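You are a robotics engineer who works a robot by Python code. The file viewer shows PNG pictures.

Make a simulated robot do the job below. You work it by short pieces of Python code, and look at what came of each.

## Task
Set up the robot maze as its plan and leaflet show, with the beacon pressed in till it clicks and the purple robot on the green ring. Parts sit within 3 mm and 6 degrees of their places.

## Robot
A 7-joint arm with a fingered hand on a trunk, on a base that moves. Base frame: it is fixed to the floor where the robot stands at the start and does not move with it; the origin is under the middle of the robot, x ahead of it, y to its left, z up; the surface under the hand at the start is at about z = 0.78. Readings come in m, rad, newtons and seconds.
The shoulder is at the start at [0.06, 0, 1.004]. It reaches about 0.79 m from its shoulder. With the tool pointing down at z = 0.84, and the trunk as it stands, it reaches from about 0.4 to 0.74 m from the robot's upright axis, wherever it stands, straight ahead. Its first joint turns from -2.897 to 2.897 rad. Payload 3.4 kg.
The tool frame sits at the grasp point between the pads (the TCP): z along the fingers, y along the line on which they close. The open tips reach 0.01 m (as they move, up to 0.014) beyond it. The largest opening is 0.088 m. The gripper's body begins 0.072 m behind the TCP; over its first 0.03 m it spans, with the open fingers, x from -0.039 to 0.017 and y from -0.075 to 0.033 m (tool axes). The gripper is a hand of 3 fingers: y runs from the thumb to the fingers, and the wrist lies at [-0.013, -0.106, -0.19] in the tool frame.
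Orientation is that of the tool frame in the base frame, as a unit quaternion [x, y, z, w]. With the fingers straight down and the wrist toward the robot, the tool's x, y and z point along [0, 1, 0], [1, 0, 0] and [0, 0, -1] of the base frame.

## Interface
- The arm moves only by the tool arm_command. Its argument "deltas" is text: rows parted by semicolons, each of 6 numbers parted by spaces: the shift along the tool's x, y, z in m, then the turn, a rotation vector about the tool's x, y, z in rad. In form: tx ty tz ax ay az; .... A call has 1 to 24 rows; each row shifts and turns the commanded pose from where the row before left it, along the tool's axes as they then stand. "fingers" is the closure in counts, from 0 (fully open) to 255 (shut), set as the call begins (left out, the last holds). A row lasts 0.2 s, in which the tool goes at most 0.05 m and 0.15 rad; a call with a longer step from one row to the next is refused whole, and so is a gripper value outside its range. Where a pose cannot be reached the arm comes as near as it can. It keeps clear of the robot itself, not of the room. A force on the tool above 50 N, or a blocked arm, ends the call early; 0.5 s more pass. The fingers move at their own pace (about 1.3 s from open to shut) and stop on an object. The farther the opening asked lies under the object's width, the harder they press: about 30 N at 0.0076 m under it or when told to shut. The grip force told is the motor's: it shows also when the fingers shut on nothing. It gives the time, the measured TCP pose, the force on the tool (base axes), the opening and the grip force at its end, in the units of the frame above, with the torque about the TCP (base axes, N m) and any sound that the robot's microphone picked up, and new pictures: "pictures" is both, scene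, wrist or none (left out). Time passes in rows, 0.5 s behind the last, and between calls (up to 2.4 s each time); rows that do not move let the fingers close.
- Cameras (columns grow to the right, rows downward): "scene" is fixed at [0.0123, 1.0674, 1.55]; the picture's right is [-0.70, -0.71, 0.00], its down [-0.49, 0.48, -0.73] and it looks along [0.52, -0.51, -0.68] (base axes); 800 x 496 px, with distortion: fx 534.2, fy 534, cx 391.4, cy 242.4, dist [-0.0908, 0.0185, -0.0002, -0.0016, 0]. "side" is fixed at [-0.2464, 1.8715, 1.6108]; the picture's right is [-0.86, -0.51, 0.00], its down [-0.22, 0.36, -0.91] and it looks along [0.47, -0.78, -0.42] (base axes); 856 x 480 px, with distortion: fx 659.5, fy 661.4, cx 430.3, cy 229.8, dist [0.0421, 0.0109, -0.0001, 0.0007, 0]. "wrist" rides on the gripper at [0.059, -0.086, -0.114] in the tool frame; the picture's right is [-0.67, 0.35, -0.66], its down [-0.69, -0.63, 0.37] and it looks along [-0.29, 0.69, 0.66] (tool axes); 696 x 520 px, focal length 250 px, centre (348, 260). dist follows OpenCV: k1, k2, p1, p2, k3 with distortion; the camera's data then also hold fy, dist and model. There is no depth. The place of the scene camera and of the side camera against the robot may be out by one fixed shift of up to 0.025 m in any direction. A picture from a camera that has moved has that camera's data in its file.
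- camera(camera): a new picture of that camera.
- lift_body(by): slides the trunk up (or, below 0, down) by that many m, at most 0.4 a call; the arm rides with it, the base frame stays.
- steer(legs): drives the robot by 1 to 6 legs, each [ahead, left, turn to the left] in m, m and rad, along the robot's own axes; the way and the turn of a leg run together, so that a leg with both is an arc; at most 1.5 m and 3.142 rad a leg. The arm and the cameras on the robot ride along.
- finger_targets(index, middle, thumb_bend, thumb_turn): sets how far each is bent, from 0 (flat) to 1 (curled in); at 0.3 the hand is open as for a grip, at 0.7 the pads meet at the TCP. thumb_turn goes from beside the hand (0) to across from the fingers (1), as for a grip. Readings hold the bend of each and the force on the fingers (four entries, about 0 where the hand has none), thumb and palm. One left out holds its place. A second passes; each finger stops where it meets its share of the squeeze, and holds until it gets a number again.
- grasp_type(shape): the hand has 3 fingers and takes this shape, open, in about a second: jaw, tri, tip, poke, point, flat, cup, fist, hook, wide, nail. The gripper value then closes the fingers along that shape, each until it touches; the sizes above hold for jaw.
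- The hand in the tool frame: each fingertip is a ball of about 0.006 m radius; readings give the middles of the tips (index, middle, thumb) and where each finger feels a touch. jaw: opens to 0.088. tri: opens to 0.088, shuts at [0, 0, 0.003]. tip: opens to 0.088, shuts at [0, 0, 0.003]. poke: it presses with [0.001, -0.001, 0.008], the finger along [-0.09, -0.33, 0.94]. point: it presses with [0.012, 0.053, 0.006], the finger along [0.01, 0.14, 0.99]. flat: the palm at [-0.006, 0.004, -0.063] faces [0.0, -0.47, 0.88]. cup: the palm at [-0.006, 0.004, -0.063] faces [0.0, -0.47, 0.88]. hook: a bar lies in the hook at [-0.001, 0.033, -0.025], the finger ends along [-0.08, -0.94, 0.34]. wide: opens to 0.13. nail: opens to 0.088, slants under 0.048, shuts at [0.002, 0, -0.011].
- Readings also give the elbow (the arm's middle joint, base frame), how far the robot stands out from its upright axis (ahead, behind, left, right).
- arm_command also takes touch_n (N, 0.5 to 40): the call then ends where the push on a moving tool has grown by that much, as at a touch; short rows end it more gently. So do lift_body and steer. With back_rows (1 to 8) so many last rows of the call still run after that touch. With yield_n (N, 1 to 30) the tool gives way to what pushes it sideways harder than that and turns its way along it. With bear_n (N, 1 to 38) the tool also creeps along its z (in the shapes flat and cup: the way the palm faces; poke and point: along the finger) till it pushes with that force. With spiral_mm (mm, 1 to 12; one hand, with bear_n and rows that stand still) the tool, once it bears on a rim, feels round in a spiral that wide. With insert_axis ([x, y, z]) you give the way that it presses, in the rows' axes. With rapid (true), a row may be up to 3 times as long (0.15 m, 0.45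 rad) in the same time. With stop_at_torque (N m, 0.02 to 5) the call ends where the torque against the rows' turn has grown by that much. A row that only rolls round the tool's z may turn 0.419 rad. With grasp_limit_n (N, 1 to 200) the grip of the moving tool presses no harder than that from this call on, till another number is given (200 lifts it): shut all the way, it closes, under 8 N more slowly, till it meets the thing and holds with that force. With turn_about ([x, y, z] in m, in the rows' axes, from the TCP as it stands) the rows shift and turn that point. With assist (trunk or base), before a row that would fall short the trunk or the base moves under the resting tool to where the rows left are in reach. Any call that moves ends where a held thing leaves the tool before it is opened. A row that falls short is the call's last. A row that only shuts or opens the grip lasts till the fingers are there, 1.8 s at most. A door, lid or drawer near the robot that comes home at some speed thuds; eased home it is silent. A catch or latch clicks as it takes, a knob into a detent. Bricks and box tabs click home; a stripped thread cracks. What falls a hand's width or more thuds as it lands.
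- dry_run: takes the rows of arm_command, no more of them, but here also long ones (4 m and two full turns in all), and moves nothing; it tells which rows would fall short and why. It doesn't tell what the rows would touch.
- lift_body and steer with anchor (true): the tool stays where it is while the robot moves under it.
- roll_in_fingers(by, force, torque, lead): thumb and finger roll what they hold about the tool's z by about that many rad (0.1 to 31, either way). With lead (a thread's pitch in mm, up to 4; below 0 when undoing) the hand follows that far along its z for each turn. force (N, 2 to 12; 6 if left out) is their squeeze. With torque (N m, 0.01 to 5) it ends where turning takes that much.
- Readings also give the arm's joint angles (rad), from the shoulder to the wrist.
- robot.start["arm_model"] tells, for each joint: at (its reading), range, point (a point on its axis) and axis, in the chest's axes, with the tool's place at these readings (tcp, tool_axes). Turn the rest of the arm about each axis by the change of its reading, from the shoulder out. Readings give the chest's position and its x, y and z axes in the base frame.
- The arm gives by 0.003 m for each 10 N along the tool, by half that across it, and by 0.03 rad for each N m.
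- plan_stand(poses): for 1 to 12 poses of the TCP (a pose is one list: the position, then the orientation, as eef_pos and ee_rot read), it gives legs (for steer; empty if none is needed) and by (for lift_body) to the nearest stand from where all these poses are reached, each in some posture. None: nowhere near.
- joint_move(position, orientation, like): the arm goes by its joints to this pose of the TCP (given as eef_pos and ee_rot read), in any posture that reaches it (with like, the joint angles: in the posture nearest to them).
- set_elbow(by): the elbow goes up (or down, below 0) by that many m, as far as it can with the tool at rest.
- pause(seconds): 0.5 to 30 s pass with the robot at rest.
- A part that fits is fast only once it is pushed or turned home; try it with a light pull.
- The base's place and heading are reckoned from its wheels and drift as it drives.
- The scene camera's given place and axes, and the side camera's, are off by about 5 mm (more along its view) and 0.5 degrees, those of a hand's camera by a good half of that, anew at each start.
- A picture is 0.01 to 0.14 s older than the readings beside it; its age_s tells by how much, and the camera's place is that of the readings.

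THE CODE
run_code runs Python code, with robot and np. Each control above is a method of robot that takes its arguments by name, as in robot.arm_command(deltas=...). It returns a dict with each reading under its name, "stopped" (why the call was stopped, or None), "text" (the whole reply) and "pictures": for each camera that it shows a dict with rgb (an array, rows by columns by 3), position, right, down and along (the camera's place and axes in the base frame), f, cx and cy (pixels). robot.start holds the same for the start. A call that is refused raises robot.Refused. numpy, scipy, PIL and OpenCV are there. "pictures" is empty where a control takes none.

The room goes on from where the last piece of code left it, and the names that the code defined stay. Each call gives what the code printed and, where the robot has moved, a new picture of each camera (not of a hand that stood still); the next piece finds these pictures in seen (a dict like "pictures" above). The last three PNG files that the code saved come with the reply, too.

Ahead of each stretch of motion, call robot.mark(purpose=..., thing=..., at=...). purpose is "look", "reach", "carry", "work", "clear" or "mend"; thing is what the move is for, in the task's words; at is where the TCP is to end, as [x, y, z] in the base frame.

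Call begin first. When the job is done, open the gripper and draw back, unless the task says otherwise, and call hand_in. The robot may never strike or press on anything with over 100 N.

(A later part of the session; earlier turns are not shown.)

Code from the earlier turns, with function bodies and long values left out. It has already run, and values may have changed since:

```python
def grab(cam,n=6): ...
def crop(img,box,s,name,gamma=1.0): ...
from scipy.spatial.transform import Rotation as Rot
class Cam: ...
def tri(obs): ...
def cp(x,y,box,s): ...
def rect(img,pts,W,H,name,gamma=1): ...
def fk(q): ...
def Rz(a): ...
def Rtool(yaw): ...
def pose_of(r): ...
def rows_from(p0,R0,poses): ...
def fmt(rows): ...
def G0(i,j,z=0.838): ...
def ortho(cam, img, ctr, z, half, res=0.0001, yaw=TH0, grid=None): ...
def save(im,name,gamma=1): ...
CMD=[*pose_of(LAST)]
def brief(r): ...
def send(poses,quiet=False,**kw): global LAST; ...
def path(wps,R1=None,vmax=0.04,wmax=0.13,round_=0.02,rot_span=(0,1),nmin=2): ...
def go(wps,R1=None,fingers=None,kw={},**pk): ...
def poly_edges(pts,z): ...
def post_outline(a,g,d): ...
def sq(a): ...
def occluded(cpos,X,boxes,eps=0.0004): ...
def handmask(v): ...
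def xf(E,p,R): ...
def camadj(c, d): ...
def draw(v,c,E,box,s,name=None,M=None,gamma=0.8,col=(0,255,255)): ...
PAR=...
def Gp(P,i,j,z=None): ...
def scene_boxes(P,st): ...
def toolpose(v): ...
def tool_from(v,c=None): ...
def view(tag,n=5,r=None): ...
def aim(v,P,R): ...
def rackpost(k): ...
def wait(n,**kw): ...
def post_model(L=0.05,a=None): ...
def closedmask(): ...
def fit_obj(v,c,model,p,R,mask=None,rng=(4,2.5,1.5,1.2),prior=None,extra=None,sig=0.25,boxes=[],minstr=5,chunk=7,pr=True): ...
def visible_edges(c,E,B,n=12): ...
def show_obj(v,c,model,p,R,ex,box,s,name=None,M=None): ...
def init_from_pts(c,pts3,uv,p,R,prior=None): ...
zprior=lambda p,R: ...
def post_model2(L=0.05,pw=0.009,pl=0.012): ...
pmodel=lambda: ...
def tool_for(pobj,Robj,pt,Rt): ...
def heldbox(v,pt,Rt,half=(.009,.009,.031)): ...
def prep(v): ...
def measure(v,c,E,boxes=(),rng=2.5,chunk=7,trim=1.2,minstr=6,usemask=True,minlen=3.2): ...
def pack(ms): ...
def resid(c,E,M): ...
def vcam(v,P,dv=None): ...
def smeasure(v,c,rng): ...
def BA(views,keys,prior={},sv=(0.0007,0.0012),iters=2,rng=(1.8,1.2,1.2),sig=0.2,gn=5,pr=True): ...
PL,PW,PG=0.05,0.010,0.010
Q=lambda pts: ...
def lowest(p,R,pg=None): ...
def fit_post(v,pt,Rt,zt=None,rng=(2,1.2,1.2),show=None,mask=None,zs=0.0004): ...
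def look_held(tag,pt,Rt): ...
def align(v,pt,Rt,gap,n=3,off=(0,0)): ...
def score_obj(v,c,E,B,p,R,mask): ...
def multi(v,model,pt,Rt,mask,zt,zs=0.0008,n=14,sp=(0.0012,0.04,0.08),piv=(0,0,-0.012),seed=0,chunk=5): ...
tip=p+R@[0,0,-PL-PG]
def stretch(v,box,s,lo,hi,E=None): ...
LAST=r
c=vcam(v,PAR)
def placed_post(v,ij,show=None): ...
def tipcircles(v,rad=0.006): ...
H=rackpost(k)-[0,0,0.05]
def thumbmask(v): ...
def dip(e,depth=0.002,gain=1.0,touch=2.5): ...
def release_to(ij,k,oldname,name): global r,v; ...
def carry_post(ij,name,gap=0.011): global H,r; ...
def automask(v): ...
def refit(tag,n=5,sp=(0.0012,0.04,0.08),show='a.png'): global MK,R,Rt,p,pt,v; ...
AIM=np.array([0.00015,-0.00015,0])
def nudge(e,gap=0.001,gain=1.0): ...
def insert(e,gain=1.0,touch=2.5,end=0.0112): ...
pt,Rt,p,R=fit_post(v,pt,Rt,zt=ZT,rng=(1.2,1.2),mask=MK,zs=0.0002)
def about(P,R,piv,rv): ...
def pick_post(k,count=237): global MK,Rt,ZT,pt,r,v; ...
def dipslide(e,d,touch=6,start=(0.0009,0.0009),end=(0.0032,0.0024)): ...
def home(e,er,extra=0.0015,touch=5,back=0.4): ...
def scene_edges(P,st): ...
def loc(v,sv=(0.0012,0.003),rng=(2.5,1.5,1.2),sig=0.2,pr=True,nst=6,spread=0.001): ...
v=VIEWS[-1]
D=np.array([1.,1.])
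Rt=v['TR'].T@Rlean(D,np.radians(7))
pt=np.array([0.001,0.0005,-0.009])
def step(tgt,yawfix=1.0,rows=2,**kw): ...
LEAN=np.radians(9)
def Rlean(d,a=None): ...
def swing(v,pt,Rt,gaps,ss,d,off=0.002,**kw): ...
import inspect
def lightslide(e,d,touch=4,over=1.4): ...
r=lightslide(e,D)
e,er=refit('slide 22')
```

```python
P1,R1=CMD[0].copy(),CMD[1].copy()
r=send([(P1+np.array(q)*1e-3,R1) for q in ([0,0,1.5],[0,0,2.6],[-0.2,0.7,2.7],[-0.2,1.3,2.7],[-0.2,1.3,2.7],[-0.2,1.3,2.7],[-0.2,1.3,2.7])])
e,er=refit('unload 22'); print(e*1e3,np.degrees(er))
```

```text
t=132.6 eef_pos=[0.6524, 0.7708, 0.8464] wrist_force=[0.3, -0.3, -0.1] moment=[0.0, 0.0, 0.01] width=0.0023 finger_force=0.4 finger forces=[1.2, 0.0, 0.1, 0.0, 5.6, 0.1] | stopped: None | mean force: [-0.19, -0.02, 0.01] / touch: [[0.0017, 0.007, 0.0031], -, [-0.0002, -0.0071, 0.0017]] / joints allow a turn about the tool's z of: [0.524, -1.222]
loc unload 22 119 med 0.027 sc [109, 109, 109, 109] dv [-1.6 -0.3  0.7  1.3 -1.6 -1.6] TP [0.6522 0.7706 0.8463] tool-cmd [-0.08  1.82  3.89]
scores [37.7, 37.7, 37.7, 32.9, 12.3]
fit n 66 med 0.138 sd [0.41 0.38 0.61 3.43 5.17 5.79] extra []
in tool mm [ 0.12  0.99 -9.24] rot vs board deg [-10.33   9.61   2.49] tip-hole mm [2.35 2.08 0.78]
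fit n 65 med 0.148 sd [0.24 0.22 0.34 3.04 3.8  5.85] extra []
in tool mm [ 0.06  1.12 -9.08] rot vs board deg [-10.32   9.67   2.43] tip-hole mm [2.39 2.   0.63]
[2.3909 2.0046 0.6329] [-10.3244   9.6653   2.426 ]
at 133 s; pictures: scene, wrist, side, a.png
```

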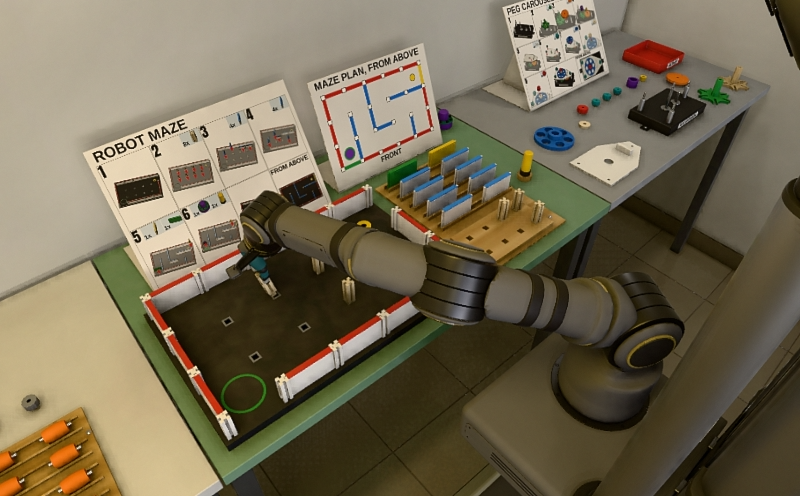

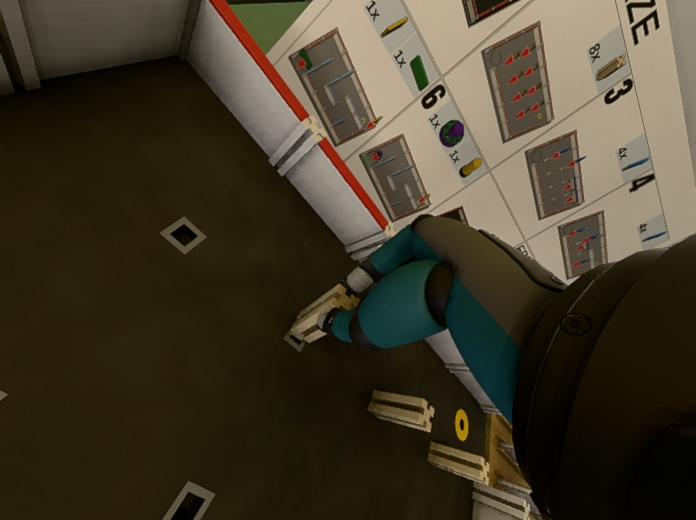

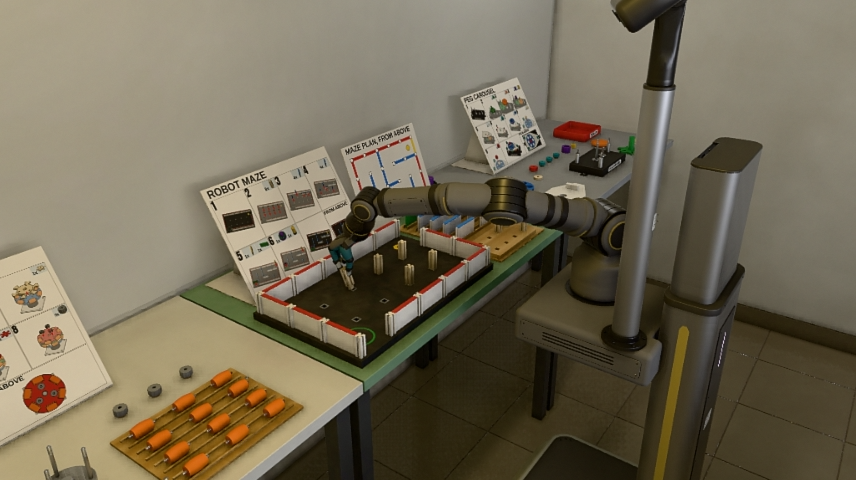

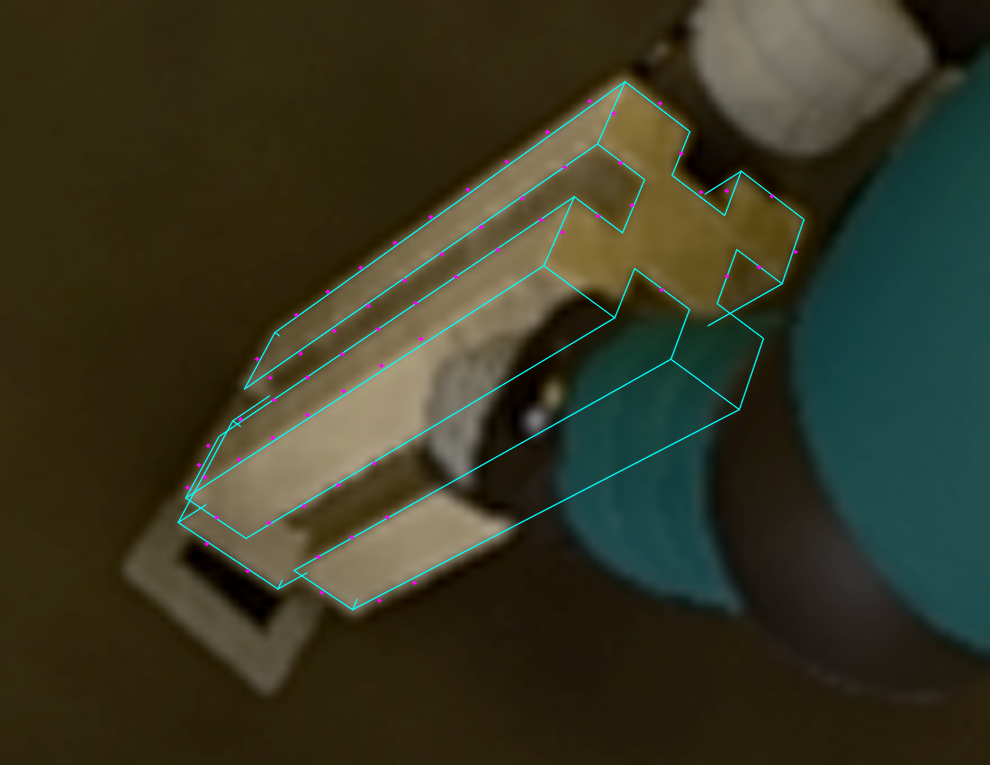

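```python
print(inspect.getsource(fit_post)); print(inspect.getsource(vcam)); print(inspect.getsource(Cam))
c=vcam(v,PAR); tip=p+R@[0,0,-PL-PG]
ray=tip-c.pos if hasattr(c,'pos') else None
print([a for a in dir(c) if not a.startswith('_')])
```

```text
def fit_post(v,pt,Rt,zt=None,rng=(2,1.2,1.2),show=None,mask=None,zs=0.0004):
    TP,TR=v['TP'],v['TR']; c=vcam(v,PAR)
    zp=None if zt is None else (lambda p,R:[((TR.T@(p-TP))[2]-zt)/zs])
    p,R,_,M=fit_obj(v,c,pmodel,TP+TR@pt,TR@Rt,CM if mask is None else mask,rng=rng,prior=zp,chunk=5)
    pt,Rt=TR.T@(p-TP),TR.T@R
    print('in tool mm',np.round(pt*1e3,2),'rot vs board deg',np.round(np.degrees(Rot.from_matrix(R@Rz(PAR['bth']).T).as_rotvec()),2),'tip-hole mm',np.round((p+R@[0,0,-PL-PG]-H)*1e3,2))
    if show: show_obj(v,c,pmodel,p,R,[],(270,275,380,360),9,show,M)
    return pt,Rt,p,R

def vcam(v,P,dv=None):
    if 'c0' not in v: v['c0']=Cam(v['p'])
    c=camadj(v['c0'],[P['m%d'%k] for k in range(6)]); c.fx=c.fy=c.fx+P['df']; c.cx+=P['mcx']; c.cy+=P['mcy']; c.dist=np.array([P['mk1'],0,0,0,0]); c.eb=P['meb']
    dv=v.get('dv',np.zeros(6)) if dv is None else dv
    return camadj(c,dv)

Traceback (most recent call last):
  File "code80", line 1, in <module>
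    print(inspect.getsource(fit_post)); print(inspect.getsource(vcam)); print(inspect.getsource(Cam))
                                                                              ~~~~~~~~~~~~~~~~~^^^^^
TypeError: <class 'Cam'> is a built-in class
at 133 s; pictures: none, as the robot has not moved
```

```python
c=vcam(v,PAR); print(c.__dict__.keys())
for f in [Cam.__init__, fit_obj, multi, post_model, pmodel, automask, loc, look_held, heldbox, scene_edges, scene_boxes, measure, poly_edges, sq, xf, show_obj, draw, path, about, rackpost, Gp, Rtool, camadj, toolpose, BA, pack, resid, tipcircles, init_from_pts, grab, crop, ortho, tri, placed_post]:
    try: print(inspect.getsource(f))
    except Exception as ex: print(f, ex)
```

```text
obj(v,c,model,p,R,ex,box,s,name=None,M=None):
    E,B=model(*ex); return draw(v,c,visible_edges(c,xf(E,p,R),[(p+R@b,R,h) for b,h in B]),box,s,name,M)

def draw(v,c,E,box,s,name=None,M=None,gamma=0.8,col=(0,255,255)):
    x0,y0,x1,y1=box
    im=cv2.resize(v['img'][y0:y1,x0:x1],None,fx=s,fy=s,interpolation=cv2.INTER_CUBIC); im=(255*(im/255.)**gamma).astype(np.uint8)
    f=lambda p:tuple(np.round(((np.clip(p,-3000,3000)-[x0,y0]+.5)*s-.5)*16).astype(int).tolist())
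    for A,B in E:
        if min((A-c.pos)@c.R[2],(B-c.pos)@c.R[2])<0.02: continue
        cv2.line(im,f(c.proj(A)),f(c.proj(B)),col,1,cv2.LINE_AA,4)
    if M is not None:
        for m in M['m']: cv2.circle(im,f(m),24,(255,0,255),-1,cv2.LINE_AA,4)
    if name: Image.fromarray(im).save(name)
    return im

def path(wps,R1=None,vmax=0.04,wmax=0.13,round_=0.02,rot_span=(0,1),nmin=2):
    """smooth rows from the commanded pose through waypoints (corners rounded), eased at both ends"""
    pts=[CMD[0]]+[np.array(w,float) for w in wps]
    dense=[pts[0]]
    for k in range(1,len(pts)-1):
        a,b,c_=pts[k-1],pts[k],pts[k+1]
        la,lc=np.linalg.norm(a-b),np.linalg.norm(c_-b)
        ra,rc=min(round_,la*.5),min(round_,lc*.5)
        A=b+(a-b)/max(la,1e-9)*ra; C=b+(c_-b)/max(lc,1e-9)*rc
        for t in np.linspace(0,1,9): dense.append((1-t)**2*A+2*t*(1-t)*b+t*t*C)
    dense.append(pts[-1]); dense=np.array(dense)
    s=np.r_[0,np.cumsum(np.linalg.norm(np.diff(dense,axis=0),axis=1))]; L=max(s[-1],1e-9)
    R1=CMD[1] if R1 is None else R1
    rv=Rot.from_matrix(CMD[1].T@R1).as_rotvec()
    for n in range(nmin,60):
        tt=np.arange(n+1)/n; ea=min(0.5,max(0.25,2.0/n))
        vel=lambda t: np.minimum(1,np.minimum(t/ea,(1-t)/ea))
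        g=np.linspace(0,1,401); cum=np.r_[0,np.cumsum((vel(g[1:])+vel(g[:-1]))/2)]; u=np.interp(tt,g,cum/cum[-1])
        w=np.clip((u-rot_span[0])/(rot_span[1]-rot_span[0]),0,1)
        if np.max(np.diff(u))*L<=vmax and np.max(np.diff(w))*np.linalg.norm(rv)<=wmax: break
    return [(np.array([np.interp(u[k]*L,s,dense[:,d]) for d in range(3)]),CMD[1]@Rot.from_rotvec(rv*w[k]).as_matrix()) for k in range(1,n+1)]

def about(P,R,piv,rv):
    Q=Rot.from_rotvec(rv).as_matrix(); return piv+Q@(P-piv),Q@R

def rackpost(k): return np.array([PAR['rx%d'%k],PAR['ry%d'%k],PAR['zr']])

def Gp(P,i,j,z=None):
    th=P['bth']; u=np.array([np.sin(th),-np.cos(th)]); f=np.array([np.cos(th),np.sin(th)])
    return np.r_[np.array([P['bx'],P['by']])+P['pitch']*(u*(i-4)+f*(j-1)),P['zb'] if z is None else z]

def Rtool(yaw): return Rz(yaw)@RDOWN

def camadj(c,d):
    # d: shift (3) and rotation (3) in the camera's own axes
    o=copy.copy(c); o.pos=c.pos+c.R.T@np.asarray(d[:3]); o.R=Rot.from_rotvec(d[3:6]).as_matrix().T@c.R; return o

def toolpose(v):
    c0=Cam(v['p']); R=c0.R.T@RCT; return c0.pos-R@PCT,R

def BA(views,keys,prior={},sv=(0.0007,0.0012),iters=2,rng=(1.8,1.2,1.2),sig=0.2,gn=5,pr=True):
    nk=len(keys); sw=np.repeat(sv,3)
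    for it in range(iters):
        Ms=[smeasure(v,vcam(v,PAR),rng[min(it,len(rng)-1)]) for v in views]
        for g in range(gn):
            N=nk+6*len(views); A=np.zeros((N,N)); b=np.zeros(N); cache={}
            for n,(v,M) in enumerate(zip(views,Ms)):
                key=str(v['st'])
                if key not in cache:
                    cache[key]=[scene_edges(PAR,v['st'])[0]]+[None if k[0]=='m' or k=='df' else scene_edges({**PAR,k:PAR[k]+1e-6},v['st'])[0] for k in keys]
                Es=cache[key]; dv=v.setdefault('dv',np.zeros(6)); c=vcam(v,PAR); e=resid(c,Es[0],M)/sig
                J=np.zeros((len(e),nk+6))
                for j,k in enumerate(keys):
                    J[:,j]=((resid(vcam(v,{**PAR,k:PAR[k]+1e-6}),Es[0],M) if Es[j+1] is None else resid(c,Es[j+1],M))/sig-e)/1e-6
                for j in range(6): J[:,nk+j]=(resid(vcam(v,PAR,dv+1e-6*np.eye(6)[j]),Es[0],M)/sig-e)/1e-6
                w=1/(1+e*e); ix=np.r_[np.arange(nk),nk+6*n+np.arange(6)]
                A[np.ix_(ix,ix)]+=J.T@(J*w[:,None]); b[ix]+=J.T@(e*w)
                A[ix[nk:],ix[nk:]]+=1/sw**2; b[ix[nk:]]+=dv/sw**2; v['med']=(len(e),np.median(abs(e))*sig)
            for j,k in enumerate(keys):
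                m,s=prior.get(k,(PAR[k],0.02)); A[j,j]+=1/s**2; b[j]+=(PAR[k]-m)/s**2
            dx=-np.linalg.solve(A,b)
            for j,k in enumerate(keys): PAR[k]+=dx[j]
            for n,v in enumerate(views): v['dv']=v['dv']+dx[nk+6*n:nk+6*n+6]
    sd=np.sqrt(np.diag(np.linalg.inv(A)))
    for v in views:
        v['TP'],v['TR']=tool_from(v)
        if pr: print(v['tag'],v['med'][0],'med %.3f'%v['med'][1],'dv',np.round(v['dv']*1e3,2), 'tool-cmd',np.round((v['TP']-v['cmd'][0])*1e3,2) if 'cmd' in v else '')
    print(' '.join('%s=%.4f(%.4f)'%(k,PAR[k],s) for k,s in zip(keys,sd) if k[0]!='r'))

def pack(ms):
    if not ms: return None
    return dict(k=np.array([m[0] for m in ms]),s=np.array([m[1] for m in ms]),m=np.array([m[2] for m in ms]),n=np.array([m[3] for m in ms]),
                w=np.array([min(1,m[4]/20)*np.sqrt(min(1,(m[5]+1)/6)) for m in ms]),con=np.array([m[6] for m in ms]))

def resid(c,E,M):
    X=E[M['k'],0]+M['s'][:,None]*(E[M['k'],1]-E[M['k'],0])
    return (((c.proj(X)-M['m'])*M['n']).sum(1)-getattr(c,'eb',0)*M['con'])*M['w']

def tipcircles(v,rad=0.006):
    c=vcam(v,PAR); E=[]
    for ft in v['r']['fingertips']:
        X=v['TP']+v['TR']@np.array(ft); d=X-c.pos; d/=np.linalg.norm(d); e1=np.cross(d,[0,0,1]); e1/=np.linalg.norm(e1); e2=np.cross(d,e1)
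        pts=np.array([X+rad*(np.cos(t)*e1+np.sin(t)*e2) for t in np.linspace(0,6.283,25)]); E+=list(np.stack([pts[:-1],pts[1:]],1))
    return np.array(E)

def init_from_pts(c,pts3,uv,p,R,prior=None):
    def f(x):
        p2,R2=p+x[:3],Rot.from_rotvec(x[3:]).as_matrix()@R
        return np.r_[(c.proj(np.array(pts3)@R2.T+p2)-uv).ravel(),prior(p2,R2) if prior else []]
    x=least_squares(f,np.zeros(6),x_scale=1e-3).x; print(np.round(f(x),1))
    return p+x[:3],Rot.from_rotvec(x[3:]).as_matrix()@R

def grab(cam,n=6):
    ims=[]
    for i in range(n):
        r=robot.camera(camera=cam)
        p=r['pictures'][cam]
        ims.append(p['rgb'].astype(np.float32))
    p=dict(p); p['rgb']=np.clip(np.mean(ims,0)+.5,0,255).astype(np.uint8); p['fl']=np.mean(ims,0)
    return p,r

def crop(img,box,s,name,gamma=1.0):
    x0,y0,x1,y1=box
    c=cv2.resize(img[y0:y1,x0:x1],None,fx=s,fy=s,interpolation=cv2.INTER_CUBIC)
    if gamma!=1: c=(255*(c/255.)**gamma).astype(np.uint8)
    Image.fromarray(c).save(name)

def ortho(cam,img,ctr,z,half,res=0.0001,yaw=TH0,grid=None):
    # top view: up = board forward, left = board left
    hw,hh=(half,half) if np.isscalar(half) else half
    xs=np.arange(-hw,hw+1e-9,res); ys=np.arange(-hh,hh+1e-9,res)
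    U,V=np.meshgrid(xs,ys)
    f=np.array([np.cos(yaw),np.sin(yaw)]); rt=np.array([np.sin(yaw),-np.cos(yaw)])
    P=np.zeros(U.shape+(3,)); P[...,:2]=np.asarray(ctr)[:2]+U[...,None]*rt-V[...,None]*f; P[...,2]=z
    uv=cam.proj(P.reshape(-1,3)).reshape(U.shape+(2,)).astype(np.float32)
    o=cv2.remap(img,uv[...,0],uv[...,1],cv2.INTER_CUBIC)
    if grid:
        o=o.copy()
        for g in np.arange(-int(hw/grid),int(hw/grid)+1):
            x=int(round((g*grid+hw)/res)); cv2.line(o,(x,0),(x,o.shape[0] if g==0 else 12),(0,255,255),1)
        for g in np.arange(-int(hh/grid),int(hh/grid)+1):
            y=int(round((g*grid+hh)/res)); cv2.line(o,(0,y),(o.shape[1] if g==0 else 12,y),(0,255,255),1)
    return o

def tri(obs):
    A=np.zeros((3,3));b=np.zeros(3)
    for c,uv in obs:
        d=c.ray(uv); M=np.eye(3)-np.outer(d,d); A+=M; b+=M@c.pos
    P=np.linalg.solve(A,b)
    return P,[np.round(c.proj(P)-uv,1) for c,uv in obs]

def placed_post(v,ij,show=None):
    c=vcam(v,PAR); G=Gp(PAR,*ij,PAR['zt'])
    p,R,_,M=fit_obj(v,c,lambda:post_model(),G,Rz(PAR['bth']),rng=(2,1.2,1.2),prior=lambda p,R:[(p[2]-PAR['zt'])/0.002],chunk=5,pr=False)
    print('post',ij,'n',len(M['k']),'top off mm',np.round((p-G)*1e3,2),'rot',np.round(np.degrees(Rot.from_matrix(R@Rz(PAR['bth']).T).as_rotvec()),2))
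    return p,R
at 133 s; pictures: none, as the robot has not moved
```

```python
c=vcam(v,PAR); tip=p+R@[0,0,-PL-PG]; ray=(tip-c.pos); ray/=-ray[2]; print(ray)
BIAS=0.0021
def true_e(e): 
    c=vcam(v,PAR); ray=(H+e-c.pos); ray/=-ray[2]; return e-ray*BIAS
et=true_e(e); print(et*1e3)
P1,R1=CMD[0].copy(),CMD[1].copy(); d=np.array([-1.3e-3,-1.3e-3,1.0e-3])-et
r=send([(P1+d*np.array(s),R1) for s in ([.4,.4,0],[.85,.85,0.1],[1,1,.5],[1,1,1],[1,1,1],[1,1,1],[1,1,1])],touch_n=3)
e,er=refit('dip 22'); print(true_e(e)*1e3,np.degrees(er))
```

```text
[ 0.3493 -0.4984 -1.    ]
[1.6573 3.0513 2.7329]
t=134.4 eef_pos=[0.6489, 0.767, 0.8472] wrist_force=[0.0, -0.1, 0.4] moment=[0.06, 0.0, -0.02] width=0.0023 finger_force=0.7 finger forces=[2.2, 0.0, 0.0, 0.1, 4.0, 0.0] | stopped: stopped in row 6: the force on the tool changed by as much as was asked; the commanded pose now lies on the row's line, as far along as the tool got | mean force: [0.38, 0.54, 2.95] / touch: [[0.0001, 0.0068, 0.0053], -, [-0.0003, -0.007, 0.0012]] / joints allow a turn about the tool's z of: [0.524, -1.396] / stopped in row 6: the force on the tool changed by as much as was asked; the commanded pose now lies on the row's line, as far along as the tool got
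loc dip 22 127 med 0.032 sc [116, 116, 116, 116] dv [-0.2 -1.5  0.1  0.9  1.  -0.8] TP [0.6487 0.7664 0.8457] tool-cmd [-0.62  1.88  4.98]
scores [12.1, 11.3, 11.2, 11.2, 11.0]
fit n 45 med 0.179 sd [ 0.84  0.75  1.18  6.42 10.01 10.85] extra []
in tool mm [-2.74  3.52 -7.79] rot vs board deg [-5.37 13.76 -0.83] tip-hole mm [-3.59  0.08 -1.15]
fit n 42 med 0.222 sd [ 0.33  0.26  0.39  4.55  5.42 11.16] extra []
in tool mm [-2.17  2.59 -8.95] rot vs board deg [-5.64 13.35 -0.37] tip-hole mm [-3.89  0.49 -0.02]
[-4.5904  1.501   2.0786] [-5.636  13.3456 -0.3711]
at 134 s; pictures: scene, wrist, side, a.png
```

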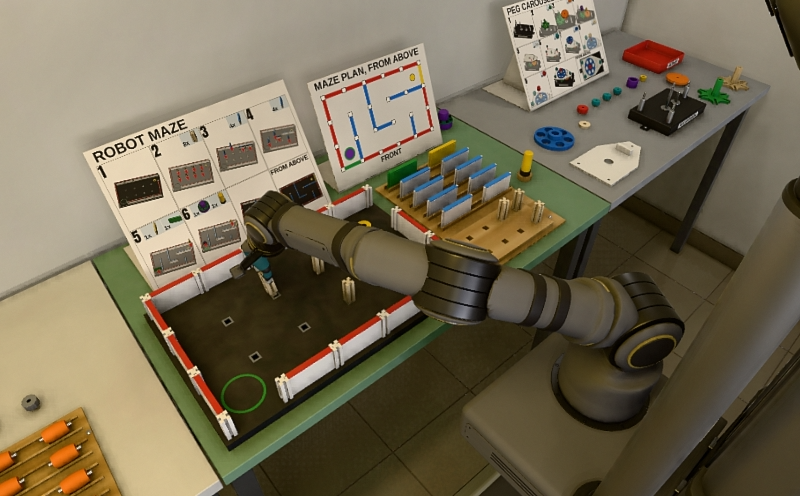

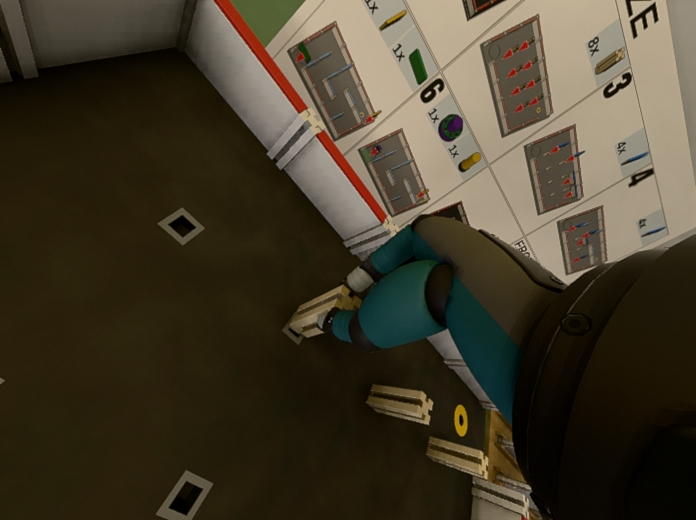

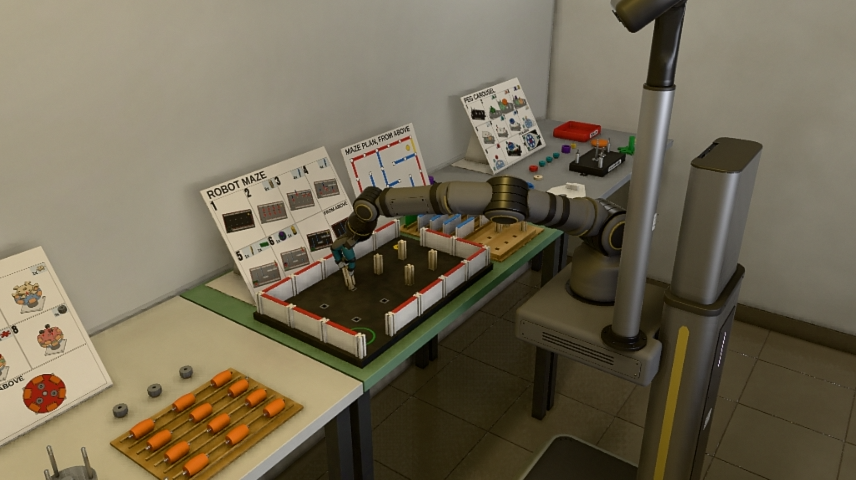

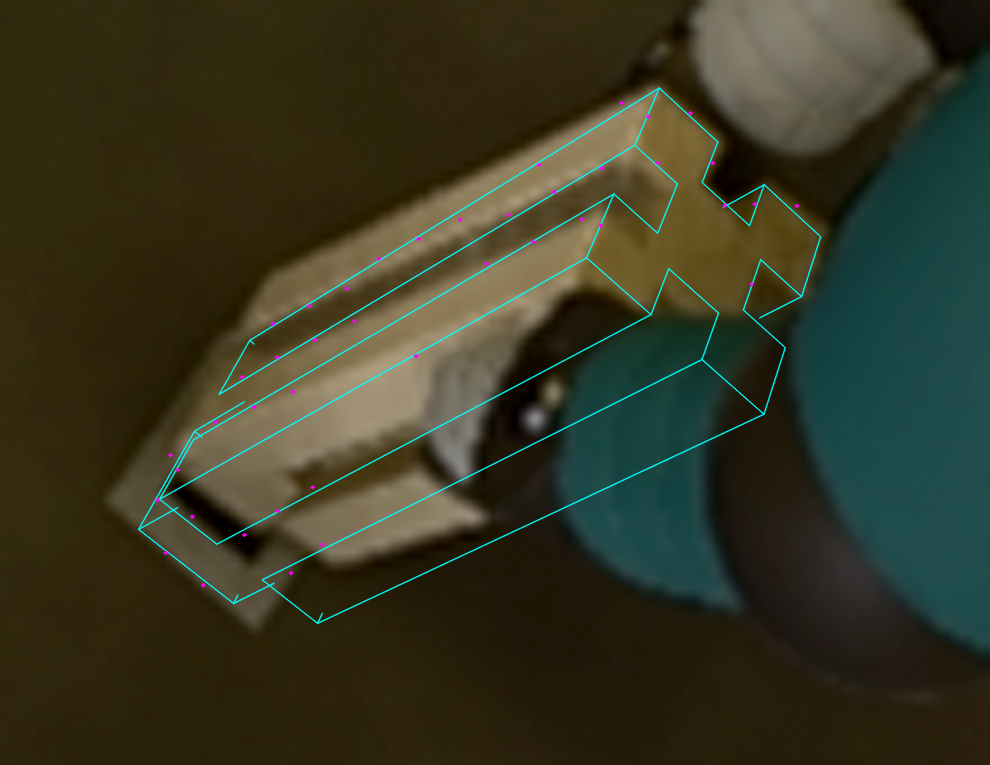

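```python
ZT=-0.0105
R0=Rot.from_rotvec(np.radians([-6,5.5,1])).as_matrix()@Rz(PAR['bth'])
pt0=np.array([-0.0005,0.0,ZT]); Rt0=v['TR'].T@R0
pt,Rt=multi(v,pmodel,pt0,Rt0,MK,ZT,n=20,sp=(0.001,0.04,0.06))
fit_post(v,pt,Rt,rng=(1.2,1.2),mask=MK)
pt,Rt,p,R=fit_post(v,pt,Rt,zt=ZT,rng=(1.2,1.2),mask=MK,show='a.png',zs=0.0002)
e,er=(p+R@[0,0,-PL-PG]-H), Rot.from_matrix(R@Rz(PAR['bth']).T).as_rotvec()
print(LAST['fingertips'],LAST['joint angles']); print(np.degrees(Rot.from_matrix(v['TR']@Rtool(PAR['bth']).T).as_rotvec()))
crop(v['img'],(275,305,325,355),18,'b.png',0.7)
```

```text
scores [38.2, 38.2, 38.2, 38.2, 38.2, 38.2]
fit n 60 med 0.104 sd [0.52 0.47 0.71 4.32 6.27 7.41] extra []
in tool mm [ -1.28   0.41 -10.44] rot vs board deg [-5.45  5.73  3.18] tip-hole mm [2.2  1.62 0.27]
fit n 60 med 0.106 sd [0.18 0.15 0.2  3.05 3.35 7.02] extra []
in tool mm [ -1.25   0.36 -10.5 ] rot vs board deg [-5.46  5.71  3.16] tip-hole mm [2.18 1.64 0.32]
[[0.0015, 0.0069, 0.0034], [-0.0067, -0.0033, -0.0406], [0.0, -0.0072, 0.0022]] [-1.066, 1.124, -1.007, 1.11, 0.688, 0.81, 0.251]
[-4.281   6.1143 -0.2514]
at 134 s; pictures: a.png, b.png
```

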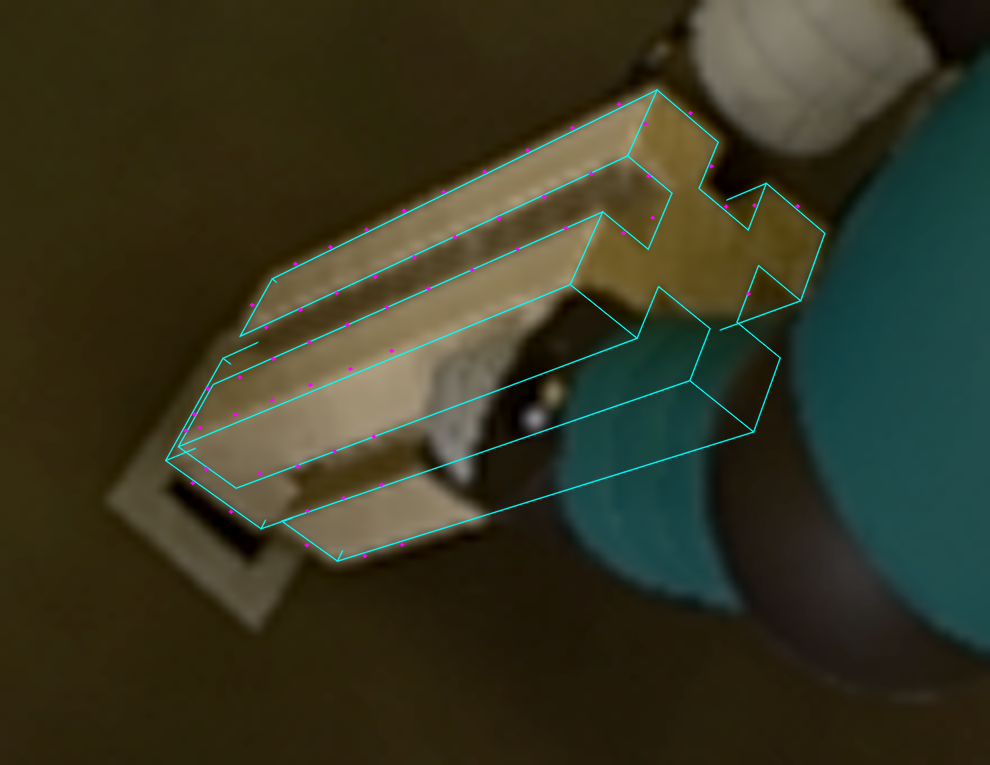

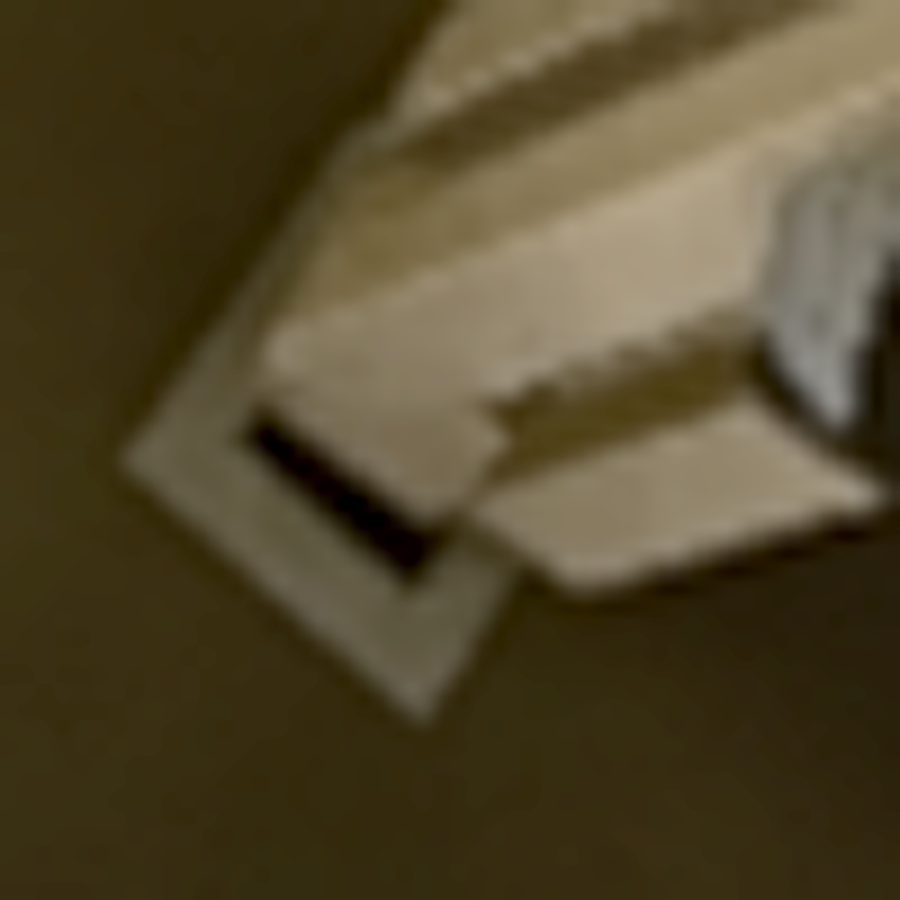

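```python
ZT=-0.01115
pt,Rt,p,R=fit_post(v,pt,Rt,zt=ZT,rng=(1.2,1.2),mask=MK,zs=0.00005)
def refit(tag,n=5,sp=(0.0012,0.04,0.08),show='a.png'):
    global v,pt,Rt,p,R,MK
    v=look_held(tag,pt,Rt); MK=automask(v)
    pt,Rt=multi(v,pmodel,pt,Rt,MK,ZT,n=n,sp=sp)
    fit_post(v,pt,Rt,rng=(1.2,1.2),mask=MK)
    pt,Rt,p,R=fit_post(v,pt,Rt,zt=ZT,rng=(1.2,1.2),mask=MK,show=show,zs=0.00008)
    return (p+R@[0,0,-PL-PG]-H), Rot.from_matrix(R@Rz(PAR['bth']).T).as_rotvec()
LEAN=np.radians(11)
robot.mark(purpose='mend',thing='fifth post',at=[H[0],H[1],0.848])
r=swing(v,pt,Rt,[0.004,0.005,0.005,0.005,0.005,0.005],[0,0.2,0.6,1,1,1],D,off=0.0018)
e,er=refit('relean 22',n=10); print(e*1e3,np.degrees(er))
```

```text
fit n 60 med 0.120 sd [0.11 0.09 0.05 2.92 2.96 7.03] extra []
in tool mm [ -0.92  -0.23 -11.15] rot vs board deg [-5.64  5.42  2.95] tip-hole mm [1.99 1.91 0.99]
t=135.7 eef_pos=[0.6508, 0.7666, 0.8489] wrist_force=[-0.3, -0.3, -0.4] moment=[-0.01, 0.02, 0.03] width=0.0023 finger_force=0.3 finger forces=[2.1, 0.0, 0.0, 0.1, 3.0, 0.0] | stopped: None | mean force: [-0.17, -0.18, -0.02] / touch: [[0.0002, 0.0069, 0.0041], -, [-0.0002, -0.0072, 0.0012]] / joints allow a turn about the tool's z of: [0.349, -1.047]
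loc relean 22 149 med 0.030 sc [135, 135, 135, 135] dv [ 0.4 -1.4 -0.8  0.1 -0.5  0.6] TP [0.6507 0.7665 0.8485] tool-cmd [-0.42  2.23  5.26]
scores [39.6, 39.6, 39.6, 39.6, 39.6, 39.6]
fit n 59 med 0.068 sd [0.42 0.55 0.74 4.61 6.14 6.16] extra []
in tool mm [ -0.99   0.15 -10.62] rot vs board deg [-10.6   12.64   0.99] tip-hole mm [-2.08 -2.31  5.  ]
fit n 59 med 0.064 sd [0.11 0.11 0.09 3.25 2.99 5.96] extra []
in tool mm [ -0.74  -0.31 -11.14] rot vs board deg [-10.73  12.42   0.9 ] tip-hole mm [-2.16 -2.04  5.52]
[-2.1624 -2.0352  5.5183] [-10.7282  12.4191   0.8993]
at 136 s; pictures: scene, wrist, side, a.png
```

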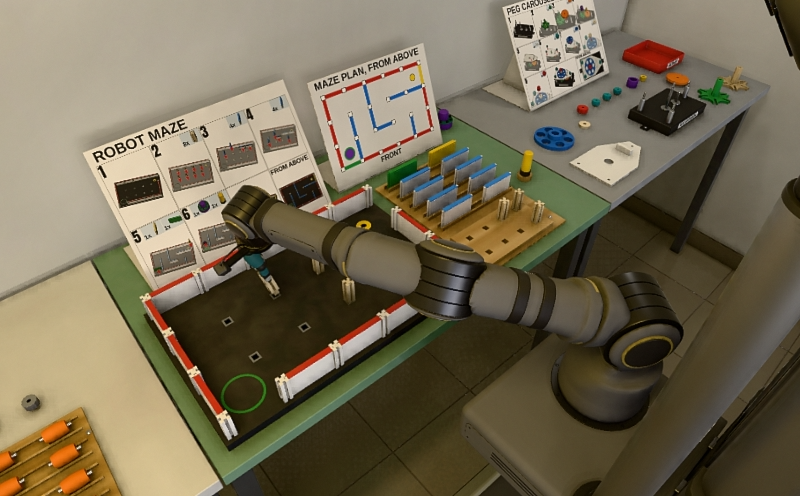

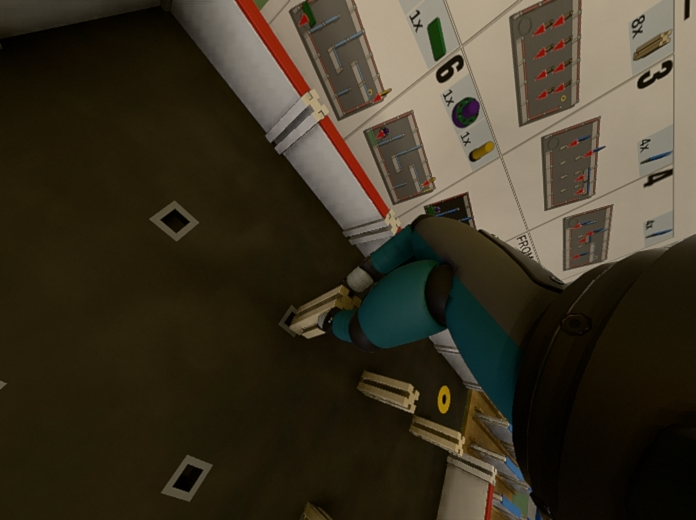

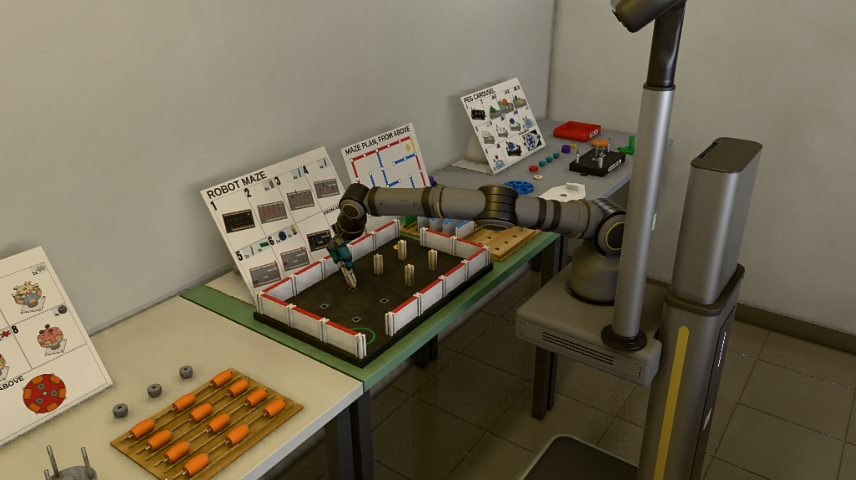

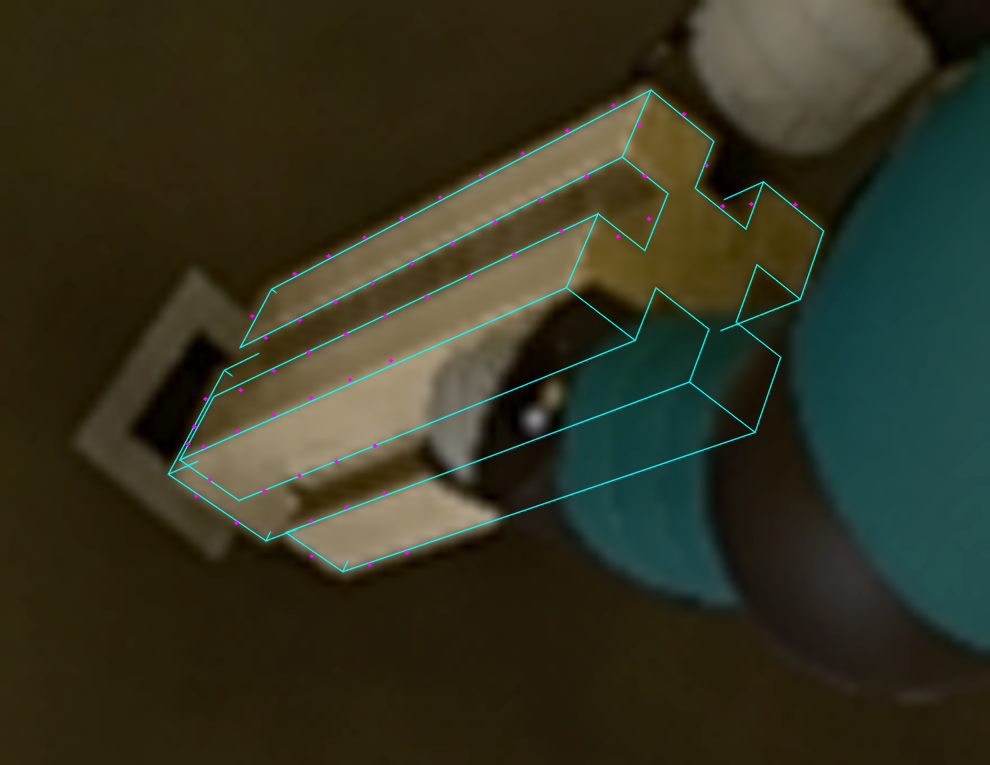

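```python
robot.mark(purpose='carry',thing='fifth post',at=[H[0],H[1],0.837])
r=step([-1.4,-1.4,0.9],yawfix=0,rows=3)
e,er=refit('dip 22b'); print(e*1e3,np.degrees(er))
```

```text
t=136.8 eef_pos=[0.6504, 0.7667, 0.8439] wrist_force=[-0.6, 0.1, 0.3] moment=[-0.03, -0.01, 0.02] width=0.0023 finger_force=0.4 finger forces=[2.0, 0.1, 0.0, 0.0, 3.1, 0.1] | stopped: None | mean force: [-0.23, 0.25, -0.26] / touch: [[0.0, 0.0067, 0.0046], -, [-0.0016, -0.0072, 0.0007]] / joints allow a turn about the tool's z of: [0.175, -1.047]
loc dip 22b 146 med 0.028 sc [133, 133, 133, 133] dv [ 1.6 -0.   0.8 -0.6 -0.5  0.1] TP [0.6516 0.7673 0.844 ] tool-cmd [-0.36  2.47  5.42]
scores [38.4, 38.4, 38.4, 32.9, 9.6]
fit n 58 med 0.079 sd [0.42 0.55 0.75 4.63 6.2  6.16] extra []
in tool mm [ -0.93   0.02 -10.73] rot vs board deg [-10.63  12.63   0.92] tip-hole mm [-1.18 -1.52  0.65]
fit n 58 med 0.087 sd [0.11 0.11 0.09 3.31 2.99 5.98] extra []
in tool mm [ -0.72  -0.34 -11.15] rot vs board deg [-10.73  12.45   0.84] tip-hole mm [-1.25 -1.3   1.07]
[-1.2479 -1.2987  1.0672] [-10.7335  12.4515   0.8426]
at 137 s; pictures: scene, wrist, side, a.png
```

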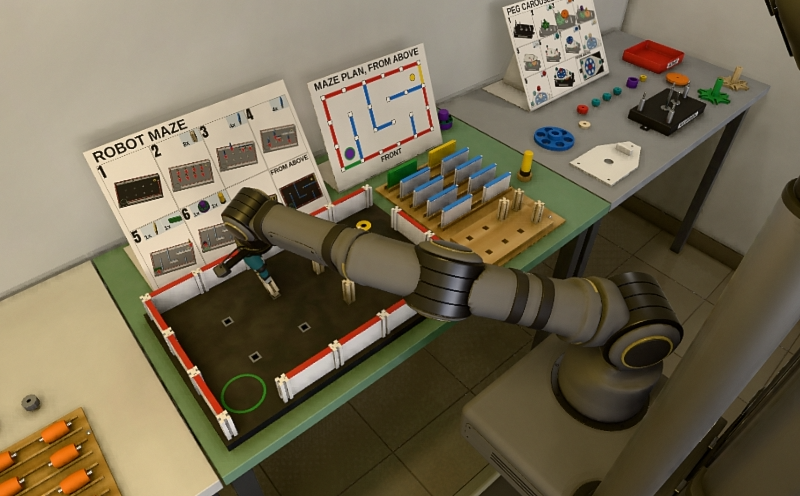

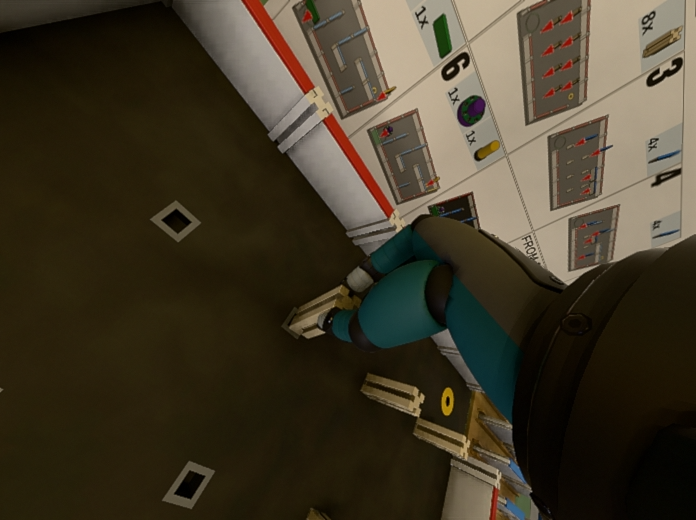

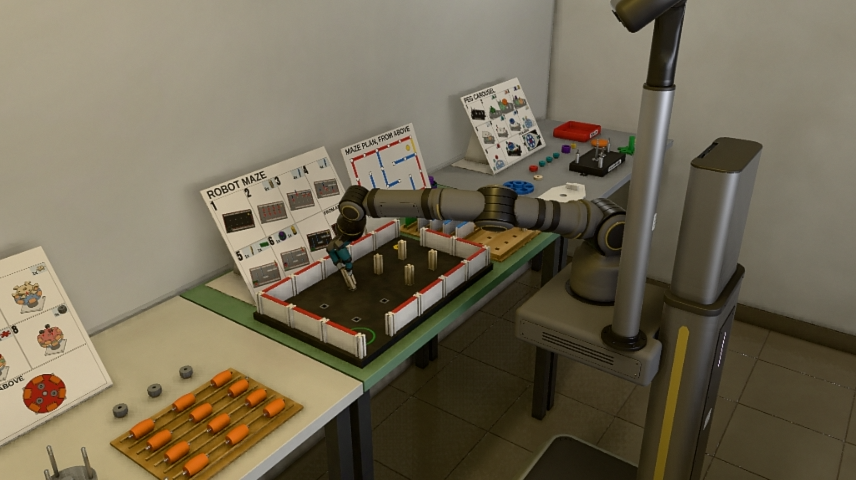

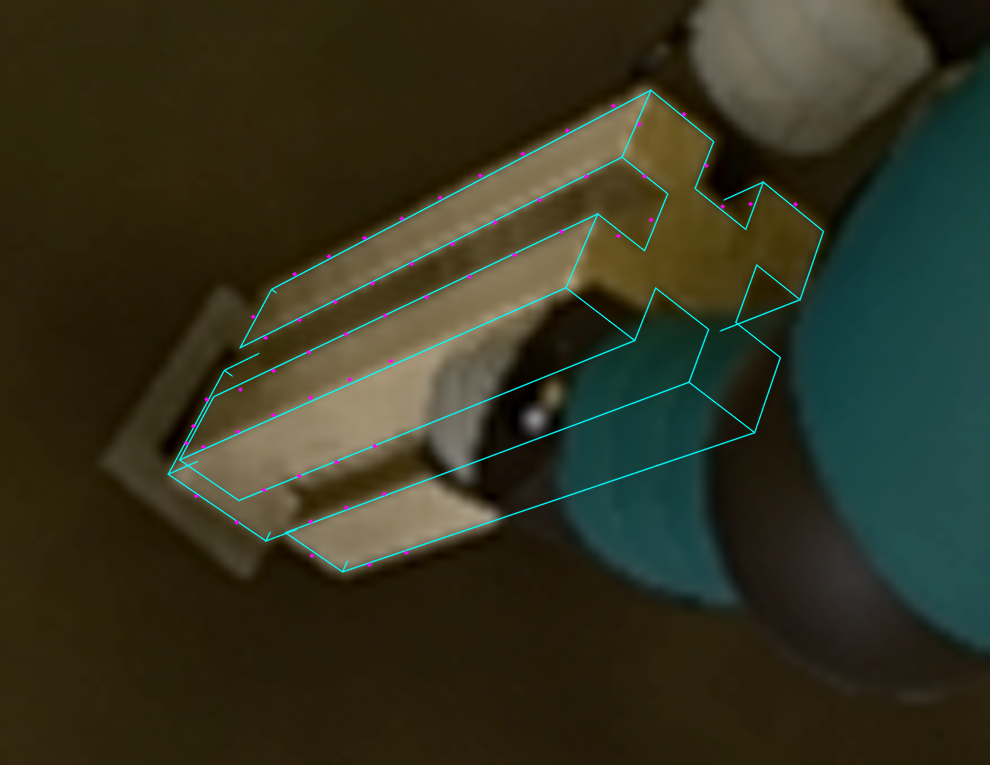

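```python
def slide_in(e,d,over=1.2,touch=4):
    Rb=Rz(PAR['bth']); B=CMD[0]-e; R1=CMD[1].copy(); dd=Rb@np.r_[d,0]*1e-3; s0=e*[1,1,0]; z0=e[2]
    pts=[s0*0.5+dd*over*0.5+[0,0,(z0+0.0007)/2], dd*over+[0,0,0.0006], dd*over+[0,0,0.0002], dd*over*0.8+[0,0,-0.0012], dd*over*0.5+[0,0,-0.0028]]
    pts+=[pts[-1]]*3
    return send([(B+q,R1) for q in pts],touch_n=touch)
r=slide_in(e,D)
e,er=refit('slide 22b'); print(e*1e3,np.degrees(er))
```

```text
t=138.6 eef_pos=[0.6532, 0.7695, 0.84] wrist_force=[0.0, 0.0, 1.6] moment=[-0.01, -0.02, -0.01] width=0.0023 finger_force=0.5 finger forces=[2.0, 0.0, 0.0, 0.0, 3.2, 0.1] | stopped: None | mean force: [0.05, 0.18, 0.68] / touch: [[0.0007, 0.0068, 0.0032], -, [-0.0013, -0.0069, 0.0006]] / joints allow a turn about the tool's z of: [0.175, -1.047]
loc slide 22b 141 med 0.026 sc [130, 130, 130, 90] dv [ 0.1 -2.1  0.5  0.5 -0.8 -0.2] TP [0.6541 0.7683 0.8399] tool-cmd [0.2  1.67 5.12]
scores [37.3, 37.3, 37.3, 37.3, 25.9]
fit n 62 med 0.113 sd [0.41 0.54 0.74 4.43 6.28 6.55] extra []
in tool mm [ -0.78   0.67 -10.43] rot vs board deg [-11.7   14.19   1.31] tip-hole mm [ 0.34 -1.59 -3.35]
fit n 61 med 0.105 sd [0.1  0.1  0.09 3.42 3.13 6.24] extra []
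in tool mm [ -0.4    0.02 -11.15] rot vs board deg [-11.94  13.84   0.95] tip-hole mm [ 0.23 -1.22 -2.64]
[ 0.2269 -1.2224 -2.6417] [-11.9423  13.8436   0.9529]
at 139 s; pictures: scene, wrist, side, a.png
```

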